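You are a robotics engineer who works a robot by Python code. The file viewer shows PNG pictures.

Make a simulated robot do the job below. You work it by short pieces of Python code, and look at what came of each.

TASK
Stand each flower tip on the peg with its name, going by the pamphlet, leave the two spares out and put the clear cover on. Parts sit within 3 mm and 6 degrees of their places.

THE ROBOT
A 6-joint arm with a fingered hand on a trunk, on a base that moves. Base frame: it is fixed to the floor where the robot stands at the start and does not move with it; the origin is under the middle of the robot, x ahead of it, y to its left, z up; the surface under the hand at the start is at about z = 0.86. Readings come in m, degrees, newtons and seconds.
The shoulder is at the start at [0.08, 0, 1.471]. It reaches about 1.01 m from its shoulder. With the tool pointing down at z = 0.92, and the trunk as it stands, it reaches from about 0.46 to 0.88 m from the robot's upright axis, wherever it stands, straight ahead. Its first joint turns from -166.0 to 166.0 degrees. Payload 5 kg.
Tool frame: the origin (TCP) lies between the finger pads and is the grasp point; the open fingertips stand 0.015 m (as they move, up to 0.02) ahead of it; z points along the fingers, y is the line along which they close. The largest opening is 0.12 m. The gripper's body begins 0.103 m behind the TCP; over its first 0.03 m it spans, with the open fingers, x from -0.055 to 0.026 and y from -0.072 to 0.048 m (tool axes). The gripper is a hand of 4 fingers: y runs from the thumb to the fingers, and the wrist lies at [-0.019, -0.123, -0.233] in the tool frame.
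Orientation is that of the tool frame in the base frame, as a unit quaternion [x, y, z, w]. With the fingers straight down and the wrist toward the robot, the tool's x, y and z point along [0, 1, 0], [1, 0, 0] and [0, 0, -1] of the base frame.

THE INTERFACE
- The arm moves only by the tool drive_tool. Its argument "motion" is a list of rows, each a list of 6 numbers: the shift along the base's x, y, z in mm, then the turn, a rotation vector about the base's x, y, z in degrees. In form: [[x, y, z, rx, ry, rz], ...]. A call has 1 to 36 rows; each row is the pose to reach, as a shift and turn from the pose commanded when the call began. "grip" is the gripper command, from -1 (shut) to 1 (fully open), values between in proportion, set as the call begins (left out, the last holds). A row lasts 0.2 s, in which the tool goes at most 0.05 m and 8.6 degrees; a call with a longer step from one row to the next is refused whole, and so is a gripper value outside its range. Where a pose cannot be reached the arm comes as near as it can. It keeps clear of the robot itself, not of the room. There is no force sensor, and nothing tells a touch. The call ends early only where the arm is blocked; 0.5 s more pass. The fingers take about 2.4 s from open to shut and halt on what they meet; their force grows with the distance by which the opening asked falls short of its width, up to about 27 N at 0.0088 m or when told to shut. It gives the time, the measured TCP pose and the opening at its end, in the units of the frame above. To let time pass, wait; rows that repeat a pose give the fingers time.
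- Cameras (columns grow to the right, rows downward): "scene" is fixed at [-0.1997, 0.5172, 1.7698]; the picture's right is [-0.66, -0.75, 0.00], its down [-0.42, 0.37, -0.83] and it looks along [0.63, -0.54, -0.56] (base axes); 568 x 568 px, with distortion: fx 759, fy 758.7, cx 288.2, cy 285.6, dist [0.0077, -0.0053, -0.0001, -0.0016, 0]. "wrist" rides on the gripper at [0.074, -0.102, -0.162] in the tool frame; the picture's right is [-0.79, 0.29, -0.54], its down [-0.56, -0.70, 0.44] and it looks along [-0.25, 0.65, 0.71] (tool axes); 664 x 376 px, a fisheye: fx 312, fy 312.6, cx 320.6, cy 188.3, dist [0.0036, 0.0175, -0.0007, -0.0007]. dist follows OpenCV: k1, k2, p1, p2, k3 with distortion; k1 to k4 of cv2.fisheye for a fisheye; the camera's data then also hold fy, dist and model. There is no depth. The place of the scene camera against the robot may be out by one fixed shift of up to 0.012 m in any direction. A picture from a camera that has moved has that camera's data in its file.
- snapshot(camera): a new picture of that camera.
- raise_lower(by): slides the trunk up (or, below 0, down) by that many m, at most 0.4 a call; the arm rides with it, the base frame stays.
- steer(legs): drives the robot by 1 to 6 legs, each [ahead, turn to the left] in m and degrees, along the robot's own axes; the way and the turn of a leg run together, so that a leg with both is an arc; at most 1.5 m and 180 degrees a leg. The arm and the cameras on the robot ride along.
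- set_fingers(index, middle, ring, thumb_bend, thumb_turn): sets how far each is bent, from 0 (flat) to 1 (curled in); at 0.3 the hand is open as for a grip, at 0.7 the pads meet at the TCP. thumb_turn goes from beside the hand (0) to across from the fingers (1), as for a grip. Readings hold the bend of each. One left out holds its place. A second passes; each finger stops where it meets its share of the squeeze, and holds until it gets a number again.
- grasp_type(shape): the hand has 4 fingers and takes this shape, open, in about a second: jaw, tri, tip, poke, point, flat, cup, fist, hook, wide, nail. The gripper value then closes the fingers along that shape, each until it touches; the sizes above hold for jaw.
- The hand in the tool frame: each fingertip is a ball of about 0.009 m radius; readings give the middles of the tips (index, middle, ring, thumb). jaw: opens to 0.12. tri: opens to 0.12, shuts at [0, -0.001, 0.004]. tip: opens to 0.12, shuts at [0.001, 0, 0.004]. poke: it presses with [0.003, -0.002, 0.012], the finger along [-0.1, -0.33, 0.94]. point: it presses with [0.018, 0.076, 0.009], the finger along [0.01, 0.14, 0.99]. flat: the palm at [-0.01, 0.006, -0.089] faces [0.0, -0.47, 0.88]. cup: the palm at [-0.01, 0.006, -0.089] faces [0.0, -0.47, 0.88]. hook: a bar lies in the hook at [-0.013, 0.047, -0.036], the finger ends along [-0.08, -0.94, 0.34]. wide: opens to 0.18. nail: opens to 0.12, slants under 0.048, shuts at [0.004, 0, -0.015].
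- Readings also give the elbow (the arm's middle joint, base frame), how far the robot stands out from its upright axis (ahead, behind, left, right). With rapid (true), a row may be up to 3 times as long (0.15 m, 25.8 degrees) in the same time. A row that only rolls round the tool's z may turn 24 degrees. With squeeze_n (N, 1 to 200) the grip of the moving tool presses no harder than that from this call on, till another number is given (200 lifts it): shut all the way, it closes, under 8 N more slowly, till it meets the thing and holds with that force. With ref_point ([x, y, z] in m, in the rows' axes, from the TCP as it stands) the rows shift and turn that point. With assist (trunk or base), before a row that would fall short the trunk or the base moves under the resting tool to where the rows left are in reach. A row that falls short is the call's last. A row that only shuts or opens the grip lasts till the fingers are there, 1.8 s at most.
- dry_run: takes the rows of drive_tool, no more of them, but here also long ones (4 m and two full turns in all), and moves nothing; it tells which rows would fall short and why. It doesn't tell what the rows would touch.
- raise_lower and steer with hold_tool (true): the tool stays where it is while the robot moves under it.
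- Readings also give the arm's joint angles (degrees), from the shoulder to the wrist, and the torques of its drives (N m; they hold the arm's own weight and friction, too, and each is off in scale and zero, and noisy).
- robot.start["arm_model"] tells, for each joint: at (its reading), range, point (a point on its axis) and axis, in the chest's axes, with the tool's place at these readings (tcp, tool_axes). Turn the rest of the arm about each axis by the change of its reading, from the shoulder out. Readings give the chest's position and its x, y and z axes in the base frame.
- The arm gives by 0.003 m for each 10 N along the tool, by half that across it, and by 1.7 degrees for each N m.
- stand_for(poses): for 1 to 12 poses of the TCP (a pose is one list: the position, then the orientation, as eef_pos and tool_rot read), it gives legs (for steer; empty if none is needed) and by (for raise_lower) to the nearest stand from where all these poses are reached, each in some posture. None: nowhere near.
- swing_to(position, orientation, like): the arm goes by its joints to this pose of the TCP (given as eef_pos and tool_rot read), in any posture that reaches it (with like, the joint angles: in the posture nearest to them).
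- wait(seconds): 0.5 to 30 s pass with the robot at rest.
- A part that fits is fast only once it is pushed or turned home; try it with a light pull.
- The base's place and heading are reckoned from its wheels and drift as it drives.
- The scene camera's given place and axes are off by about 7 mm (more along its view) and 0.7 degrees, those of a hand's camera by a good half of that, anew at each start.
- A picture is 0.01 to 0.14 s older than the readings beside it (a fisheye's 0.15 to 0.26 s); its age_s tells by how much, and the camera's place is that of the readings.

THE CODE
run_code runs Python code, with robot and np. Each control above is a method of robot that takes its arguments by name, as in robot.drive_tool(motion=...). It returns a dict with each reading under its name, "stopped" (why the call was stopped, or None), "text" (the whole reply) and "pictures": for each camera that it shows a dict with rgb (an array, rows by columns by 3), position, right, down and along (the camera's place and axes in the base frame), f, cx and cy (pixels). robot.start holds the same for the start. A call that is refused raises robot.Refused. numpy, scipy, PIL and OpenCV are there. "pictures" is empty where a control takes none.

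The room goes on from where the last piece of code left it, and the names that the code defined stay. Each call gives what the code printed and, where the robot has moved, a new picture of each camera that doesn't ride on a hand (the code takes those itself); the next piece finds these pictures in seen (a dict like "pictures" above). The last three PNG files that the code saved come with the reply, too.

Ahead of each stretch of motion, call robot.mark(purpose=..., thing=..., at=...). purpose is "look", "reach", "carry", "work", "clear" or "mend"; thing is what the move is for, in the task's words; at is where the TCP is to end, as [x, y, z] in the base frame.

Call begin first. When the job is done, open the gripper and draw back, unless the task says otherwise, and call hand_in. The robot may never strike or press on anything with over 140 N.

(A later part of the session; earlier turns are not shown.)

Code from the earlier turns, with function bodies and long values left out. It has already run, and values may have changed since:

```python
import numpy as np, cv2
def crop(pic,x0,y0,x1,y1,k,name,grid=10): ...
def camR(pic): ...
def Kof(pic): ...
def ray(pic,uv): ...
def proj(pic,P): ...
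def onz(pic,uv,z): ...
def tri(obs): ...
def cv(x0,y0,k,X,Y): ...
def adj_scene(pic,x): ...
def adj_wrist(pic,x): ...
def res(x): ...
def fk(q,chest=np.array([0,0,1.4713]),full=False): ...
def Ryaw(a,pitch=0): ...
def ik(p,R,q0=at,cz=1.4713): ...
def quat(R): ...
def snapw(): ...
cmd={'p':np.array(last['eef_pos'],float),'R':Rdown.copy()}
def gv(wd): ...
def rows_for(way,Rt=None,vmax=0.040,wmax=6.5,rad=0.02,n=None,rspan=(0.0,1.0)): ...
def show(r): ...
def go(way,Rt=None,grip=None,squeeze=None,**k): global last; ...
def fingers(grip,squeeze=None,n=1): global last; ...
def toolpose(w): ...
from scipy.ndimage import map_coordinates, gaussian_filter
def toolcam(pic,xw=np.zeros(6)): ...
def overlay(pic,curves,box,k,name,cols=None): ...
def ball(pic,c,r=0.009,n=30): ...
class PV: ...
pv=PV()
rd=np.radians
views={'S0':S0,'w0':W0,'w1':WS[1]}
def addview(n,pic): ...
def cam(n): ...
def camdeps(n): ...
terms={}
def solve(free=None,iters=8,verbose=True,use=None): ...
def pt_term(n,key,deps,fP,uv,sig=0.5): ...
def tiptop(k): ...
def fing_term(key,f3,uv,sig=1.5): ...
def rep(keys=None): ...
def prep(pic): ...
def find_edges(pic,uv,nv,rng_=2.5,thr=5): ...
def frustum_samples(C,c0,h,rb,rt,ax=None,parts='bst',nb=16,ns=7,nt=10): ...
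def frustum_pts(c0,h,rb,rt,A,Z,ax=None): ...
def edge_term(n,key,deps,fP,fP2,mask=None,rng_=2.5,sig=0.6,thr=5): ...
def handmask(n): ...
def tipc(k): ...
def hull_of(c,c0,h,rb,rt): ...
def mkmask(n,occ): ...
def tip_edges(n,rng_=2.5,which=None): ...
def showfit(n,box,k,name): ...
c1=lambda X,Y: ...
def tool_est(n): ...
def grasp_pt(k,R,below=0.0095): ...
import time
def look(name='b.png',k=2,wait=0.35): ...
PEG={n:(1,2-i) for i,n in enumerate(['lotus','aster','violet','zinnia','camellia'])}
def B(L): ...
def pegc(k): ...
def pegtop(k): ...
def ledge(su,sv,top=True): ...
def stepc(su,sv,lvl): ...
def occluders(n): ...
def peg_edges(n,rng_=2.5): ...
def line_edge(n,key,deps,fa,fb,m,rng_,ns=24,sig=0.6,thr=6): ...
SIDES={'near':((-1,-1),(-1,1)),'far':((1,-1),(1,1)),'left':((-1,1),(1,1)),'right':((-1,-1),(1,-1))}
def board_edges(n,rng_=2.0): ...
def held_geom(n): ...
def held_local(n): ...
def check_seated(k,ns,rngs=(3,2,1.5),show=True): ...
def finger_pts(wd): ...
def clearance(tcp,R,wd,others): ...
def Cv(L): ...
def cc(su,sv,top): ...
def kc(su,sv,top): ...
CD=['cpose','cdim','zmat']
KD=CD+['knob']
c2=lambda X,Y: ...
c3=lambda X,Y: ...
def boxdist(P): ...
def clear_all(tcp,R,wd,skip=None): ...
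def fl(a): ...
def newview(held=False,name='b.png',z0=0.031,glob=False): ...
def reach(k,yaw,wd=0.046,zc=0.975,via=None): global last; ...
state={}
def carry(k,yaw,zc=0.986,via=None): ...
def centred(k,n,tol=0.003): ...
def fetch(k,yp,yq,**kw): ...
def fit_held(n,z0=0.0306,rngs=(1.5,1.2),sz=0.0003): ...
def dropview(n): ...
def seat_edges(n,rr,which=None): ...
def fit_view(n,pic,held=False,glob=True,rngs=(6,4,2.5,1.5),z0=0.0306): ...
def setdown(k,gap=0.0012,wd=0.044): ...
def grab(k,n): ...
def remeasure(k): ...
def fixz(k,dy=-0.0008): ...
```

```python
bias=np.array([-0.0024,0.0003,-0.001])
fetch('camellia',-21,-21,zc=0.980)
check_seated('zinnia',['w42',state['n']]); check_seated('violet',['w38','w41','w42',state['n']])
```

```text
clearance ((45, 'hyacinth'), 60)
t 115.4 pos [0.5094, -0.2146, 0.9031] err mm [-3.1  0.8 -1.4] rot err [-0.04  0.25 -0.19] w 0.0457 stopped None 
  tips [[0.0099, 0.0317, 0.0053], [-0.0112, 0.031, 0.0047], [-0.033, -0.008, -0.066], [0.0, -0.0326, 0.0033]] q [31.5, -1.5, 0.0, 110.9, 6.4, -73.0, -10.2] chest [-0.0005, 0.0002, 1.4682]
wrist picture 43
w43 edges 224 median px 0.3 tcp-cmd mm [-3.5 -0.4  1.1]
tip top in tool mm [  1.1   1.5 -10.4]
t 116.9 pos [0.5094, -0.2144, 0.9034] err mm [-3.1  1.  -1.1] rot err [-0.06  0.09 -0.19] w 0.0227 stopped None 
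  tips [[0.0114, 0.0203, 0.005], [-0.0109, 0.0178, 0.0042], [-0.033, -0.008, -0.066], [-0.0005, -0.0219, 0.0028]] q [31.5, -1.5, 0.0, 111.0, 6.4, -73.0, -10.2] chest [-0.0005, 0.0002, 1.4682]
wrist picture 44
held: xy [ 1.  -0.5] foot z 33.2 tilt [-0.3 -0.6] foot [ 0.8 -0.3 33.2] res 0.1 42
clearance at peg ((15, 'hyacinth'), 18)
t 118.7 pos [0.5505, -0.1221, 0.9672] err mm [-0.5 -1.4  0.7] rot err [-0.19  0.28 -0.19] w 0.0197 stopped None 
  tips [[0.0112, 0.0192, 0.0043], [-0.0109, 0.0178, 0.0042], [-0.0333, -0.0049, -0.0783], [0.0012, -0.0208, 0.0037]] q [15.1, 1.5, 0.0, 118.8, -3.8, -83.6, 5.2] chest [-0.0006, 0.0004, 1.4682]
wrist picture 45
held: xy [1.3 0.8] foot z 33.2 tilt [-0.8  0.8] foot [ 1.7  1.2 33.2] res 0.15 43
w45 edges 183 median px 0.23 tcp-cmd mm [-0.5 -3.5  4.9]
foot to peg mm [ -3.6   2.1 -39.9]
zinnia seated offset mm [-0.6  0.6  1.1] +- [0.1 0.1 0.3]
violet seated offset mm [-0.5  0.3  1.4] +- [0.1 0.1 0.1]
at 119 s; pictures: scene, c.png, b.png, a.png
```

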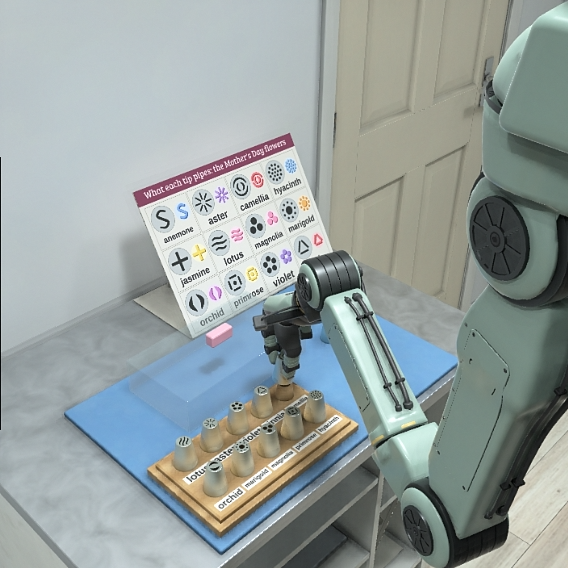

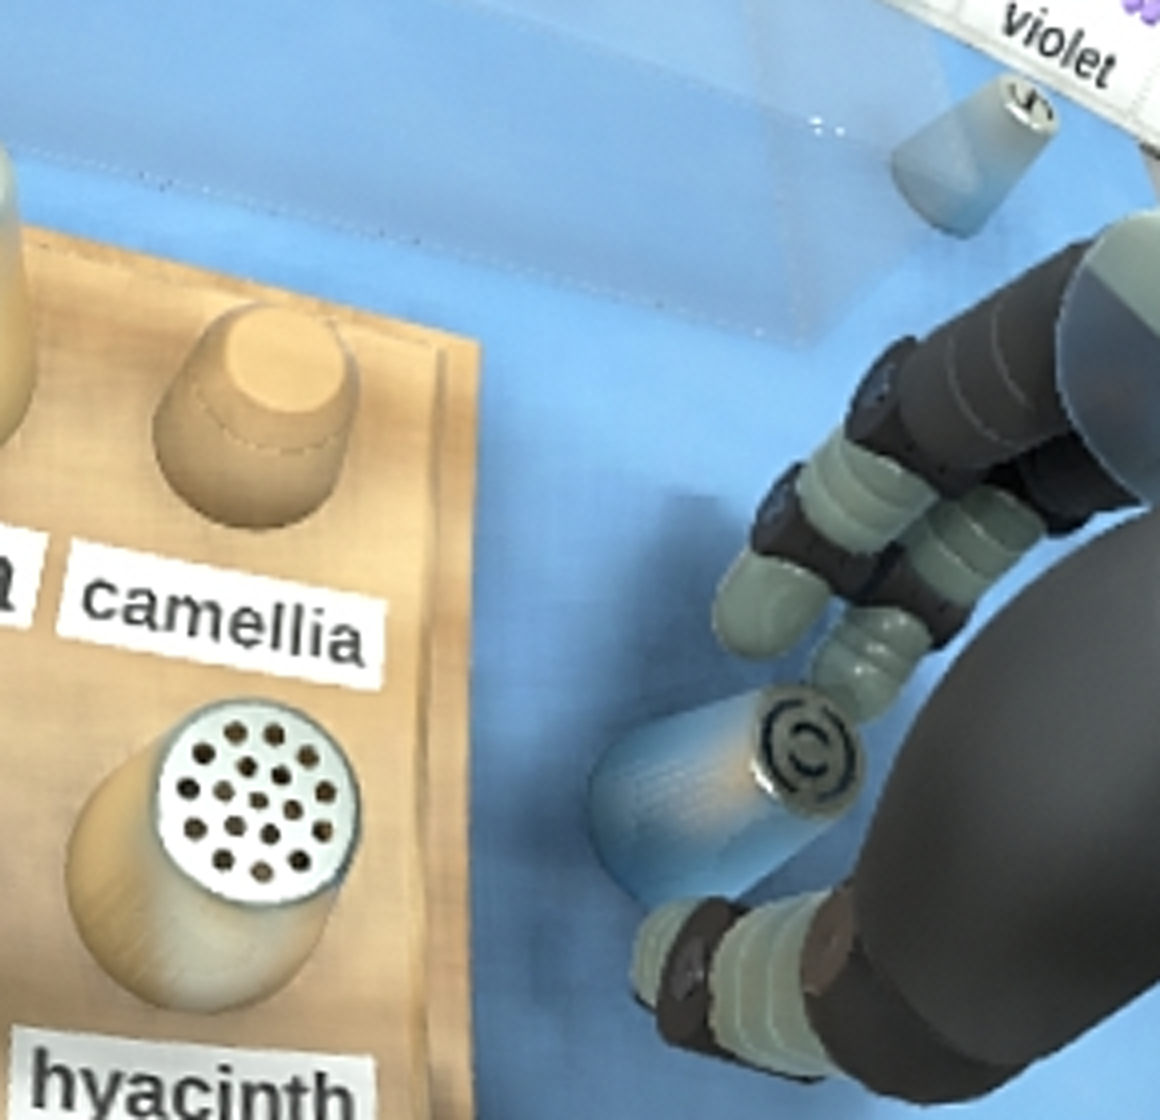

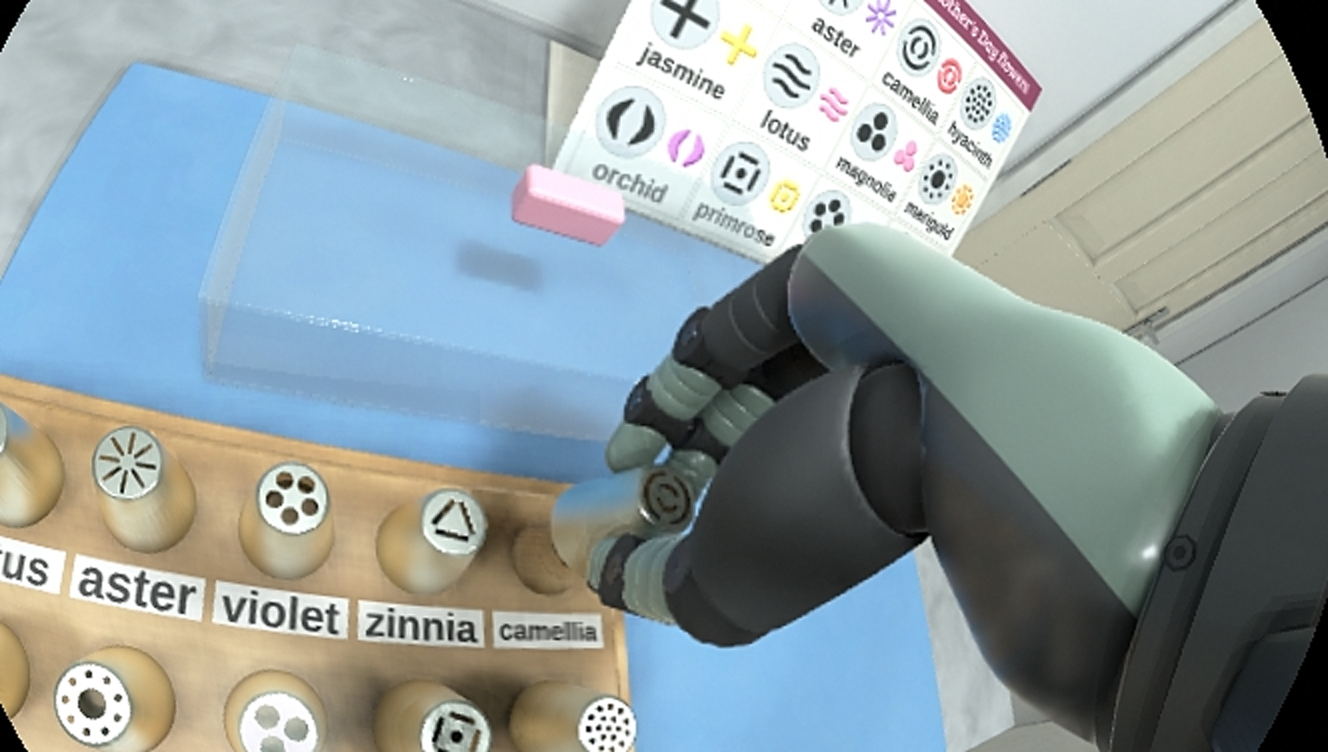

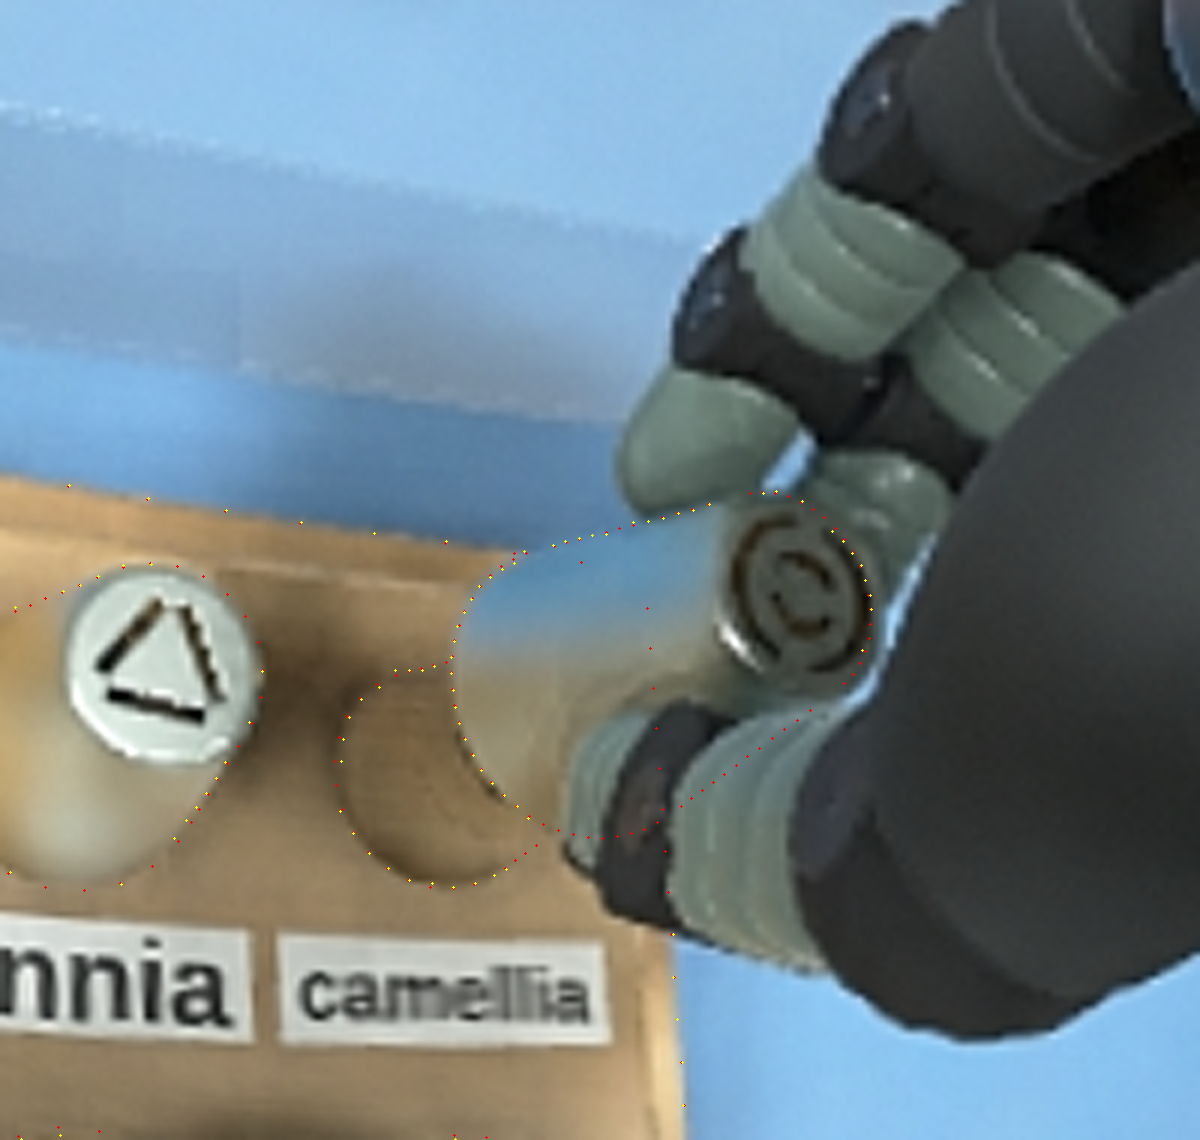

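```python
state['z0']=0.0314; fit_held('w45',state['z0']); ft_=held_local('w45')[0]
tgt=pegc('camellia')-cmd['R']@ft_-np.array([-0.0024,0.0,-0.0024])
state['d']=tgt-cmd['p']; print(state['d']*1000)
n=setdown('camellia',gap=0)
```

```text
held: xy [ 2.  -0.4] foot z 31.4 tilt [-1.7  0.1] foot [ 2.   0.5 31.4] res 0.14 44
[ -1.1188  -2.1778 -34.4096]
t 120.2 pos [0.5478, -0.1221, 0.9318] err mm [-2.1  0.7 -0.3] rot err [-0.04  0.25 -0.19] w 0.0197 stopped None 
  tips [[0.0112, 0.0192, 0.0043], [-0.0109, 0.0178, 0.0042], [-0.0333, -0.0049, -0.0783], [0.0012, -0.0208, 0.0037]] q [15.4, -0.8, 0.0, 115.0, -3.6, -77.4, 5.3] chest [-0.0004, 0.0002, 1.4682]
t 121.8 pos [0.5477, -0.122, 0.932] err mm [-2.2  0.8 -0.1] rot err [-0.06  0.09 -0.19] w 0.042 stopped None 
  tips [[0.0124, 0.0311, 0.0054], [-0.0117, 0.0305, 0.005], [-0.033, -0.0074, -0.0658], [-0.0002, -0.0329, 0.0036]] q [15.4, -0.8, 0.0, 115.0, -3.6, -77.4, 5.3] chest [-0.0005, 0.0003, 1.4682]
wrist picture 46
w46 edges 166 median px 0.37 tcp-cmd mm [-2.3 -0.3 -1. ]
camellia seated offset mm [ 1.1 -2.1 -0.8] +- [1.  1.1 2.6]
at 122 s; pictures: scene, b.png, a.png
```

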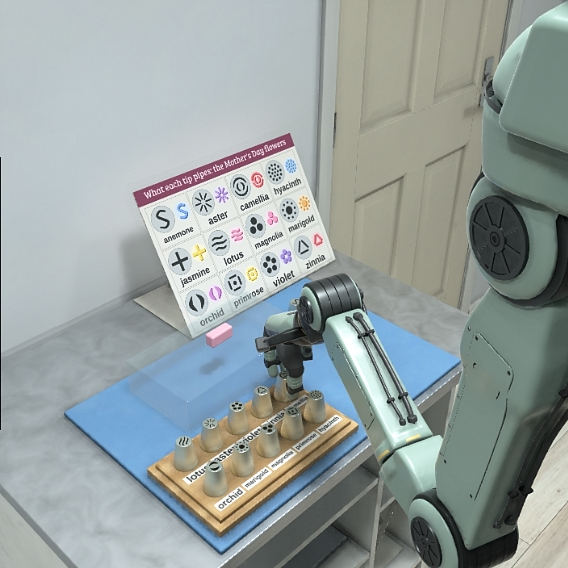

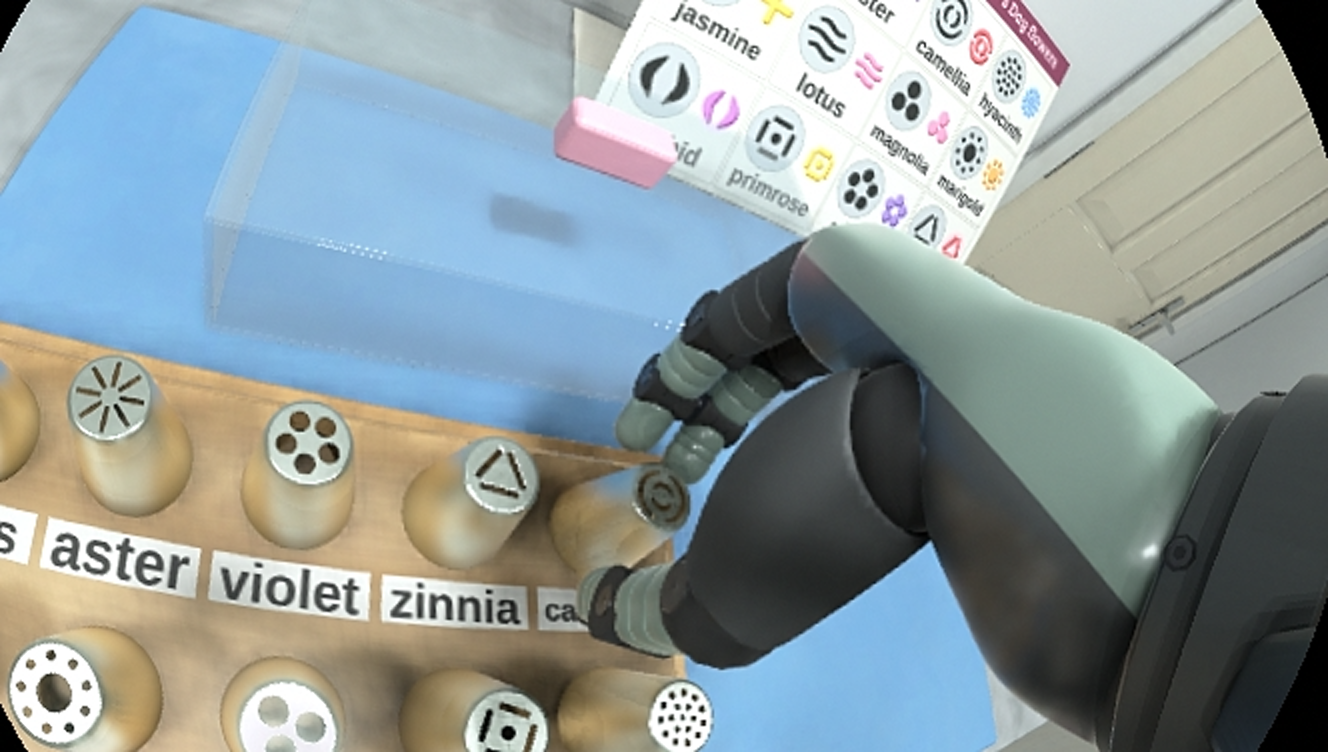

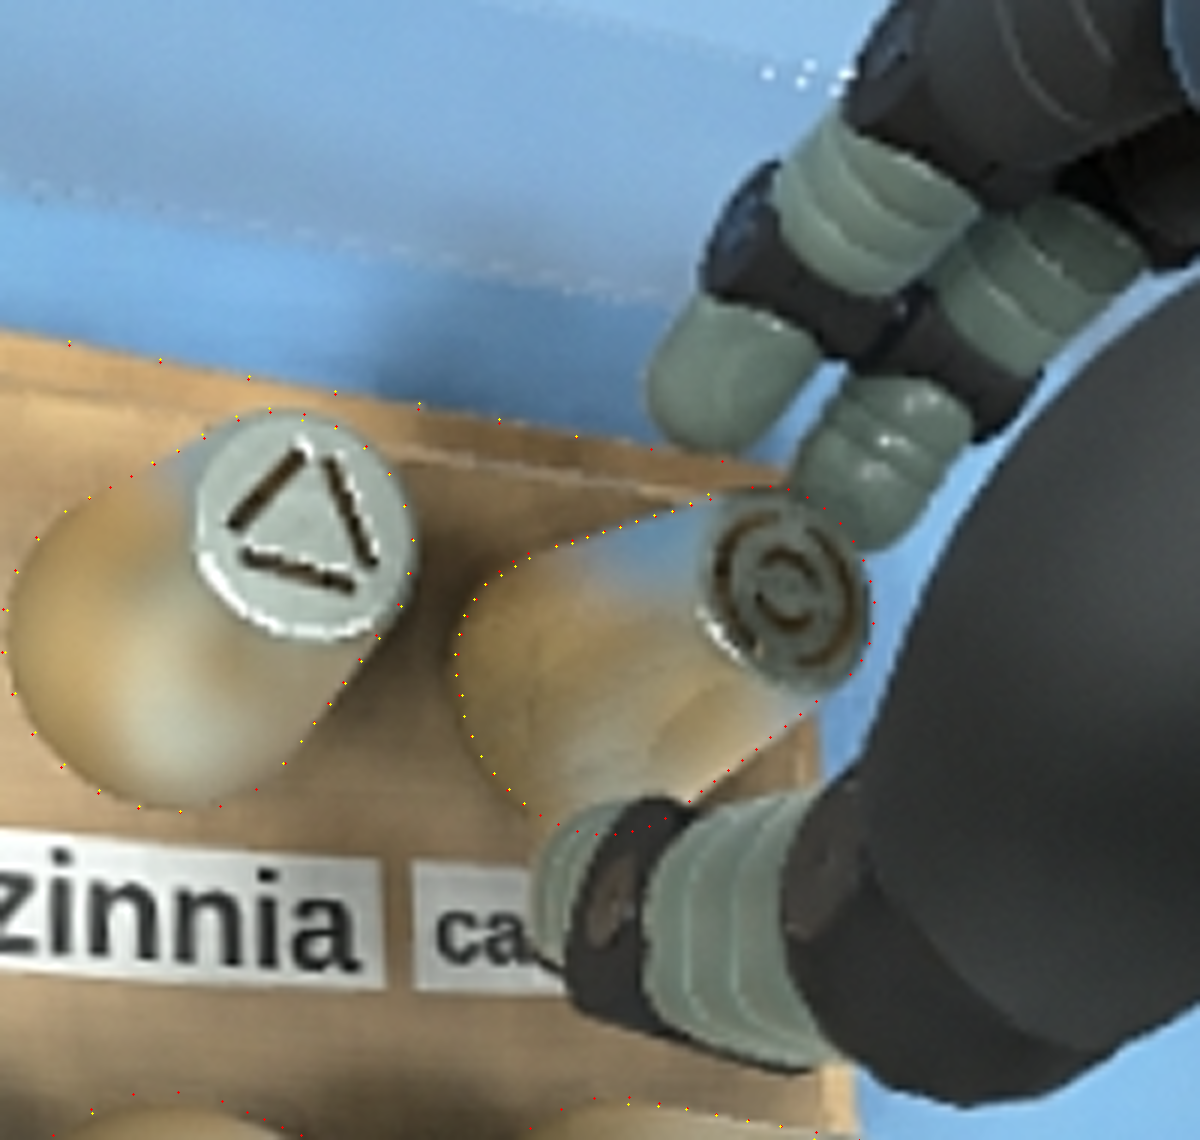

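```python
t0=time.time()
act=sorted({k[1] for k in terms if k[0]=='e'},key=lambda s:int(s[1:]) if s[0]=='w' else -1); print(act)
for n_ in ('w1','w5','w6','w10','w14','w18','w22','w28','w32','w37','w41','w45','w43','w25','w26','w34','w39'):
    if 'v_'+n_ in pv.ix: pv.sg[pv.ix['v_'+n_]]=[.0018,.0018,.003]+[rd(.2)]*3
for kk in PEG:
    pv.sg[pv.ix['s_'+kk]]=[.001,.001,.001]; pv.mu[pv.ix['s_'+kk]]=0
seat_edges('w46',1.5,['camellia'])
solve(iters=3); print(time.time()-t0)
rep(['scene','mount','zmat','tipdim','bpose','bledge','bstep','pegs','cpose','cdim','knob']+['s_'+kk for kk in PEG])
def wire(corner):
    E=[]
    for top in (0,1):
        for s,(a,b) in SIDES.items(): E.append((corner(*a,top),corner(*b,top)))
    for a in(-1,1):
        for b in(-1,1): E.append((corner(a,b,0),corner(a,b,1)))
    return E
def wire_uv(c,E,n=25): return [proj(c,a+np.linspace(0,1,n)[:,None]*(b-a)) for a,b in E]
def enh(pic,g=2.2):
    im=pic['rgb'].astype(float); bl=gaussian_filter(im,(12,12,0)); q=dict(pic); q['rgb']=np.clip(bl+(im-bl)*g,0,255).astype(np.uint8); return q
overlay(enh(views['w46']),wire_uv(cam('w46'),wire(cc))+wire_uv(cam('w46'),wire(kc),6),(80,0,380,220),5,'a.png')
overlay(enh(views['w16']),wire_uv(cam('w16'),wire(cc),30)+wire_uv(cam('w16'),wire(kc),6),(0,0,280,300),5,'b.png')
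overlay(enh(views['w34']),wire_uv(cam('w34'),wire(cc),30)+wire_uv(cam('w34'),wire(kc),6),(0,0,360,376),4,'c.png')
```

```text
['S0', 'w0', 'w1', 'w4', 'w5', 'w6', 'w7', 'w8', 'w10', 'w11', 'w12', 'w14', 'w15', 'w16', 'w18', 'w19', 'w20', 'w22', 'w23', 'w25', 'w26', 'w28', 'w29', 'w30', 'w32', 'w33', 'w34', 'w37', 'w38', 'w39', 'w41', 'w42', 'w43', 'w45', 'w46']
18.547019958496094
scene [15.6   3.54 -7.29 -0.95  0.01  0.09] +- [1.44 1.09 1.5  0.04 0.05 0.06]
mount [ 0.48 -3.03 -5.   -0.   -0.57 -0.2 ] +- [0.53 0.52 1.09 0.05 0.04 0.05]
zmat [0.8714] +- [1.]
tipdim [0.0437 0.019  0.0119] +- [0.1 0.  0. ]
bpose [ 0.4966 -0.0171  0.0863] +- [0.6 0.6 1. ]
bledge [0.0845 0.1519 0.0149] +- [0.1 0.1 0.1]
bstep [0.0743 0.1418 0.0224 0.0259 0.003 ] +- [0.1 0.1 0.2 0.1 5. ]
pegs [ 0.0541 -0.0261  0.0441 -0.    ] +- [0.  0.1 0.1 0. ]
cpose [ 0.6964 -0.0949  0.1257] +- [0.9 0.8 3.5]
cdim [0.0769 0.1457 0.0683] +- [0.7 0.4 0.6]
knob [0.0087 0.0241 0.0225 0.0001 0.    ] +- [0.5 0.5 0.8 0.4 0.4]
s_lotus [-0.0007  0.0001  0.0007] +- [0.1 0.1 0.3]
s_aster [0.0006 0.0007 0.0008] +- [0.1 0.1 0.4]
s_violet [-0.0005  0.0004  0.0008] +- [0.2 0.1 0.3]
s_zinnia [-0.0006  0.0006  0.0006] +- [0.2 0.1 0.3]
s_camellia [ 0.0002 -0.0013  0.0005] +- [0.4 0.4 0.9]
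s_orchid [-0.0002  0.0007  0.0004] +- [0.1 0.1 0.2]
s_marigold [-0.0001  0.0008  0.0004] +- [0.1 0.1 0.2]
s_magnolia [-0.0008  0.0003  0.0006] +- [0.1 0.1 0.2]
s_primrose [ 0.0002 -0.0003  0.0005] +- [0.1 0.1 0.2]
s_hyacinth [-0.0005  0.0004  0.0007] +- [0.1 0.1 0.2]
at 122 s; pictures: a.png, b.png, c.png
```

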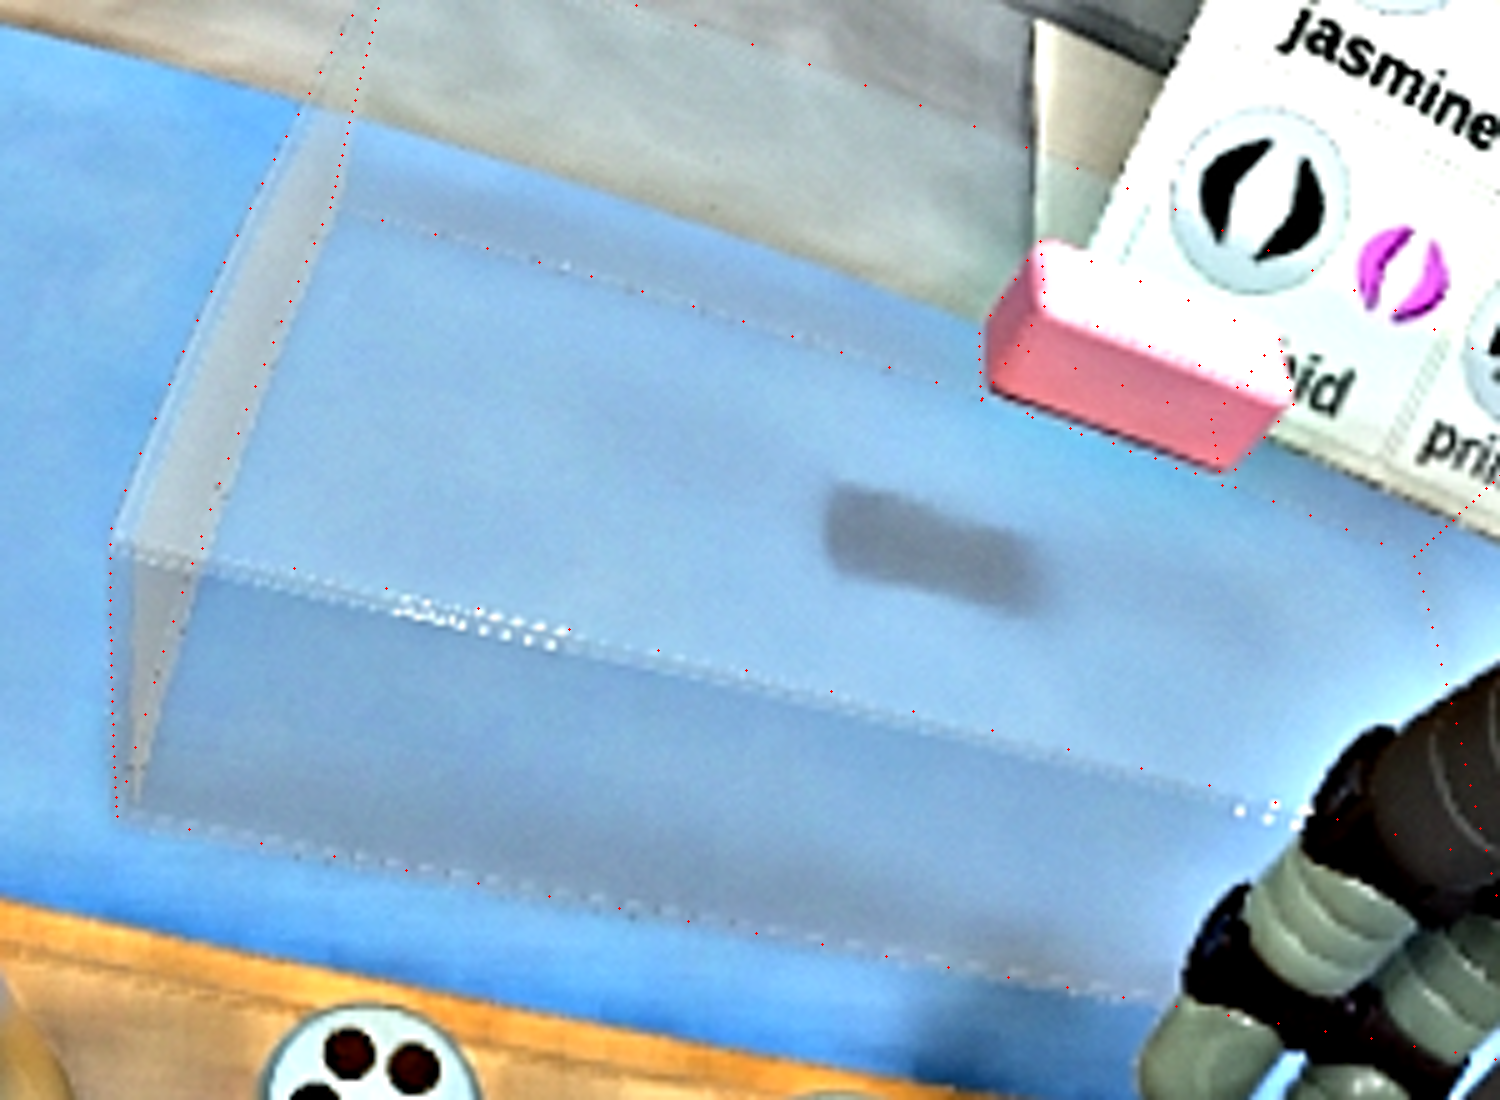

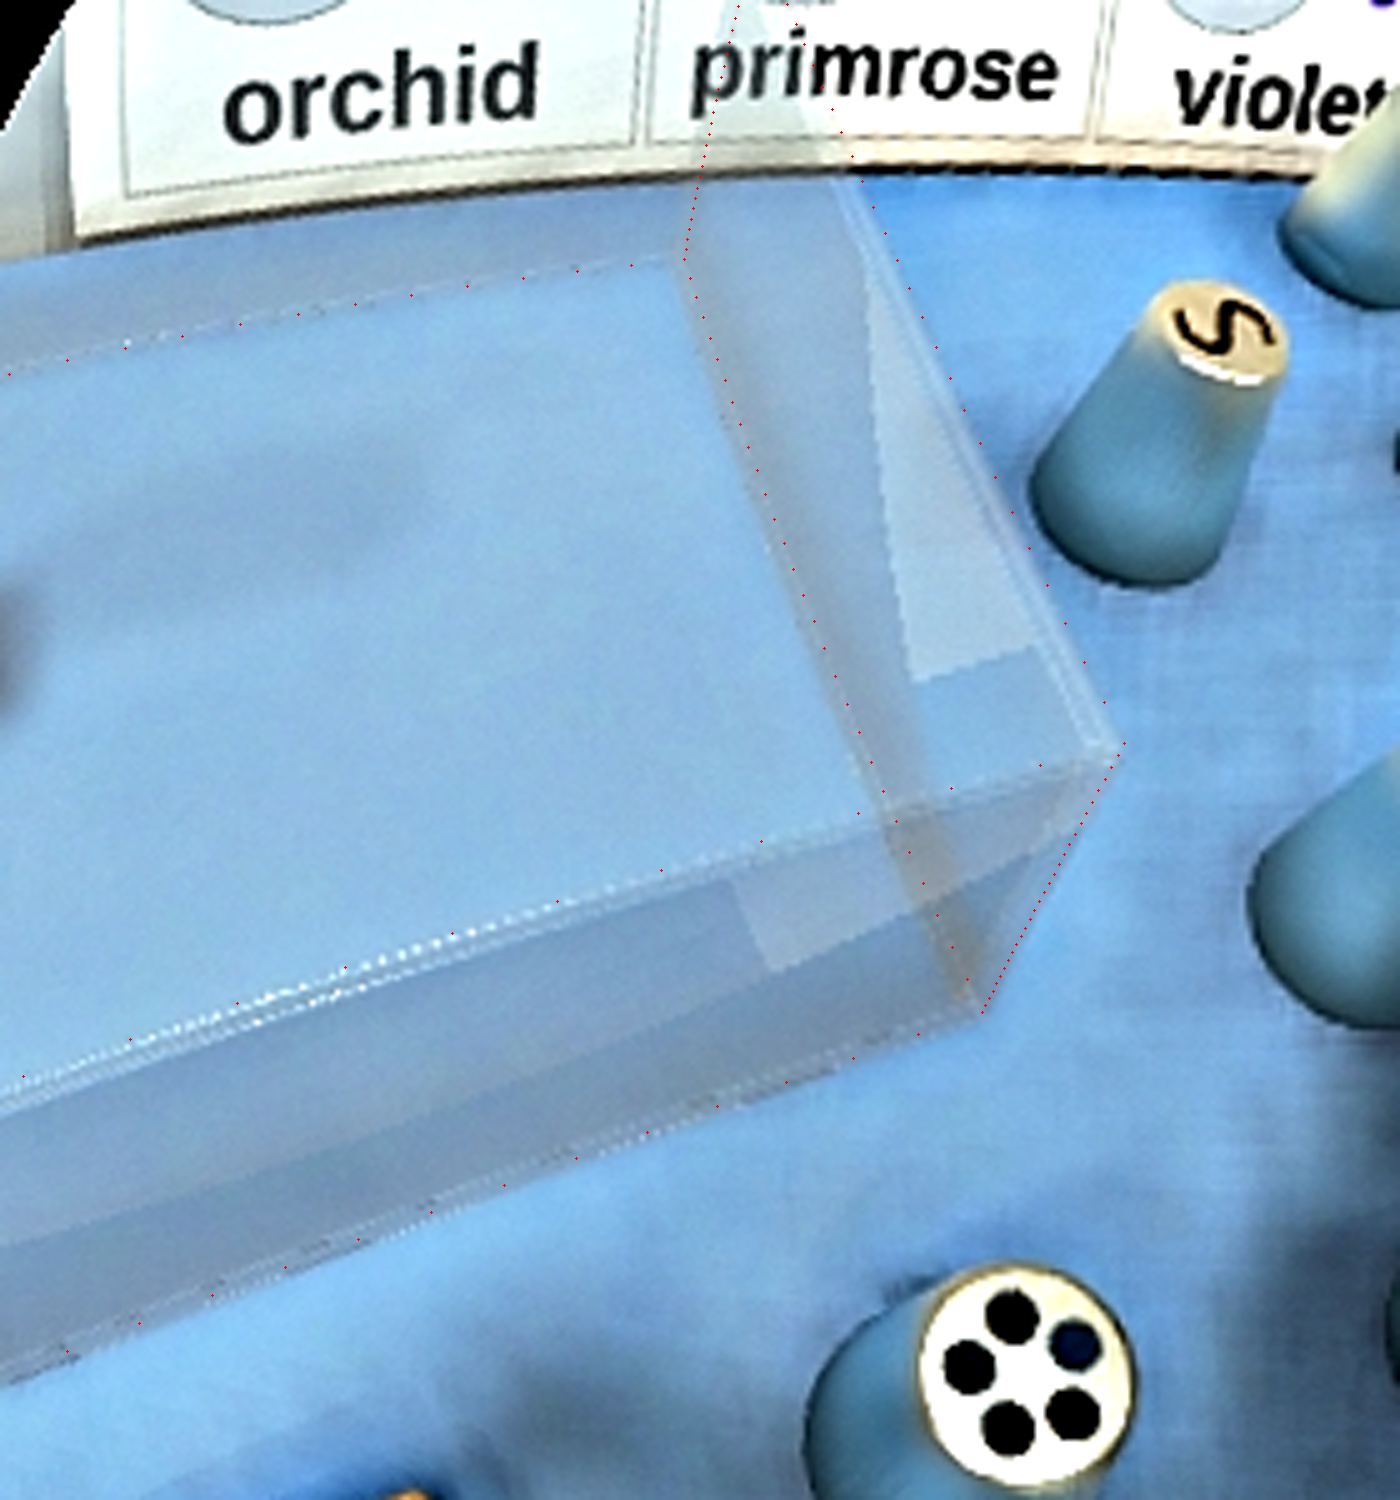

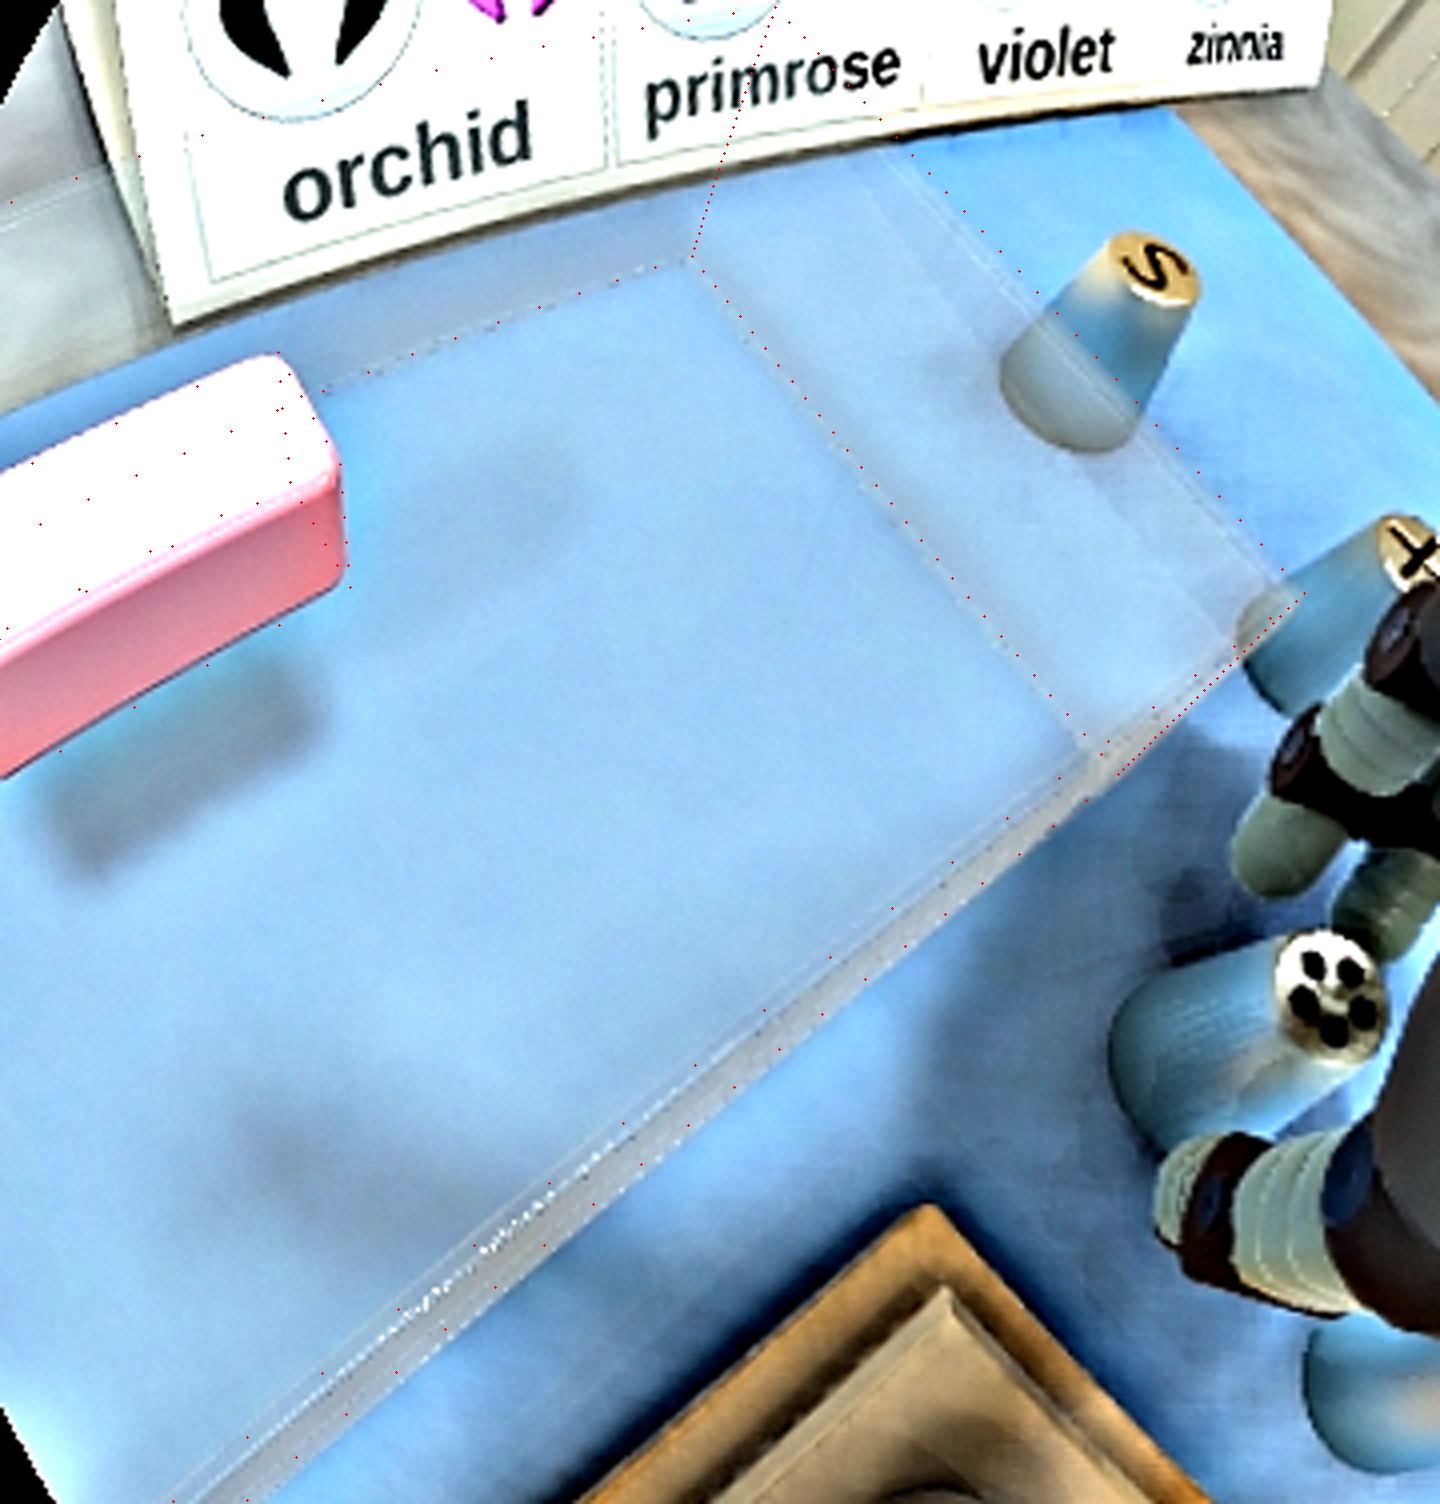

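```python
def box_sil(corner,C):
    ctr=(corner(-1,-1,0)+corner(1,1,1))/2
    def face(ax,s):
        P={0:(corner(s,-1,0)+corner(s,1,1))/2,1:(corner(-1,s,0)+corner(1,s,1))/2,2:(corner(-1,-1,(s+1)//2)+corner(1,1,(s+1)//2))/2}[ax]
        nrm=(P-ctr)/np.linalg.norm(P-ctr); return nrm@(C-P)
    out=[]
    for s in(-1,1):
        for t in(-1,1):
            z=(t+1)//2
            for f1,f2,a,b in((face(0,s),face(2,t),(s,-1,z),(s,1,z)),(face(1,s),face(2,t),(-1,s,z),(1,s,z)),(face(0,s),face(1,t),(s,t,0),(s,t,1))):
                if f1*f2<0 and min(abs(f1),abs(f2))>0.004: out.append((a,b))
    return out
def cover_edges(n,rr):
    m=mkmask(n,occluders(n)); c=cam(n); C=c['position']
    kh=cv2.convexHull(proj(c,[kc(a,b,t) for a in(-1,1) for b in(-1,1) for t in(0,1)]).astype(np.float32))
    im=views[n]['rgb']
    def m2(uv,P):
        ok=m(uv,P)
        for i,u in enumerate(uv):
            if ok[i]:
                pa=im[max(0,int(u[1])-3):int(u[1])+4,max(0,int(u[0])-3):int(u[0])+4].reshape(-1,3).astype(int)
                if cv2.pointPolygonTest(kh,(float(u[0]),float(u[1])),True)>-3 or np.ptp(pa.sum(1))>130: ok[i]=False
        return ok
    for a,b in box_sil(cc,C):
        line_edge(n,f'cov{a}{b}',CD,lambda a=a:cc(*a),lambda b=b:cc(*b),m2,rr,ns=30 if a[2]==b[2] else 8,sig=0.8,thr=3.5)
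    for a,b in box_sil(kc,C):
        fa=lambda a=a,b=b:0.82*kc(*a)+0.18*kc(*b); fb=lambda a=a,b=b:0.18*kc(*a)+0.82*kc(*b)
        if a[2]==b[2]: line_edge(n,f'knob{a}{b}',KD,fa,fb,m,rr,ns=8 if a[0]==b[0] else 4,sig=0.6,thr=10)
cvv=[n_ for n_ in act if n_ not in('w25','w26','w8','w11','w10')]
for key in [k_ for k_ in terms if k_[0]=='p' and k_[2][:3] in('cov','kno')]: terms.pop(key)
pv.sg[pv.ix['knob']]=[.01,.01,.01,.002,.002]
for rr in (2.5,1.8,1.3):
    for n_ in cvv: cover_edges(n_,rr)
    solve(free=['cpose','cdim','knob'],iters=4); rep(['cpose','cdim','knob'])
solve(iters=2); rep(['mount','zmat','bpose','bstep','bledge','cpose','cdim','knob']); print(np.degrees(pv['cpose'][2]),np.degrees(pv['bpose'][2]))
overlay(enh(views['w46']),wire_uv(cam('w46'),wire(cc))+wire_uv(cam('w46'),wire(kc),6),(80,0,380,220),5,'a.png')
overlay(enh(views['w16']),wire_uv(cam('w16'),wire(cc),40),(130,130,250,240),10,'b.png')
```

```text
cpose [ 0.6963 -0.0945  0.1286] +- [0.1 0.  0.5]
cdim [0.0782 0.1458 0.0676] +- [0.1 0.  0.1]
knob [ 0.0071  0.0231  0.0252  0.001  -0.0006] +- [0.2 0.1 0.3 0.2 0.1]
cpose [ 0.6963 -0.0945  0.129 ] +- [0.1 0.  0.5]
cdim [0.0784 0.1458 0.0675] +- [0.1 0.  0.1]
knob [ 0.007   0.023   0.0253  0.001  -0.0006] +- [0.2 0.1 0.3 0.2 0.1]
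cpose [ 0.6963 -0.0945  0.1292] +- [0.1 0.  0.5]
cdim [0.0785 0.1458 0.0675] +- [0.1 0.  0.1]
knob [ 0.0068  0.0227  0.0256  0.0008 -0.0002] +- [0.2 0.2 0.3 0.2 0.2]
mount [ 0.4  -3.1  -5.08  0.01 -0.57 -0.19] +- [0.52 0.52 1.09 0.04 0.04 0.05]
zmat [0.8712] +- [1.]
bpose [ 0.4967 -0.017   0.0863] +- [0.6 0.6 1. ]
bstep [0.0744 0.1419 0.0226 0.0261 0.003 ] +- [0.1 0.1 0.2 0.1 5. ]
bledge [0.0845 0.1519 0.0151] +- [0.1 0.1 0.1]
cpose [ 0.6964 -0.0944  0.1293] +- [0.6 0.6 1.1]
cdim [0.0784 0.1459 0.0678] +- [0.1 0.1 0.1]
knob [ 0.0073  0.0229  0.0251  0.0013 -0.0003] +- [0.2 0.2 0.3 0.2 0.2]
7.406234190942237 4.945631552029527
at 122 s; pictures: a.png, b.png
```

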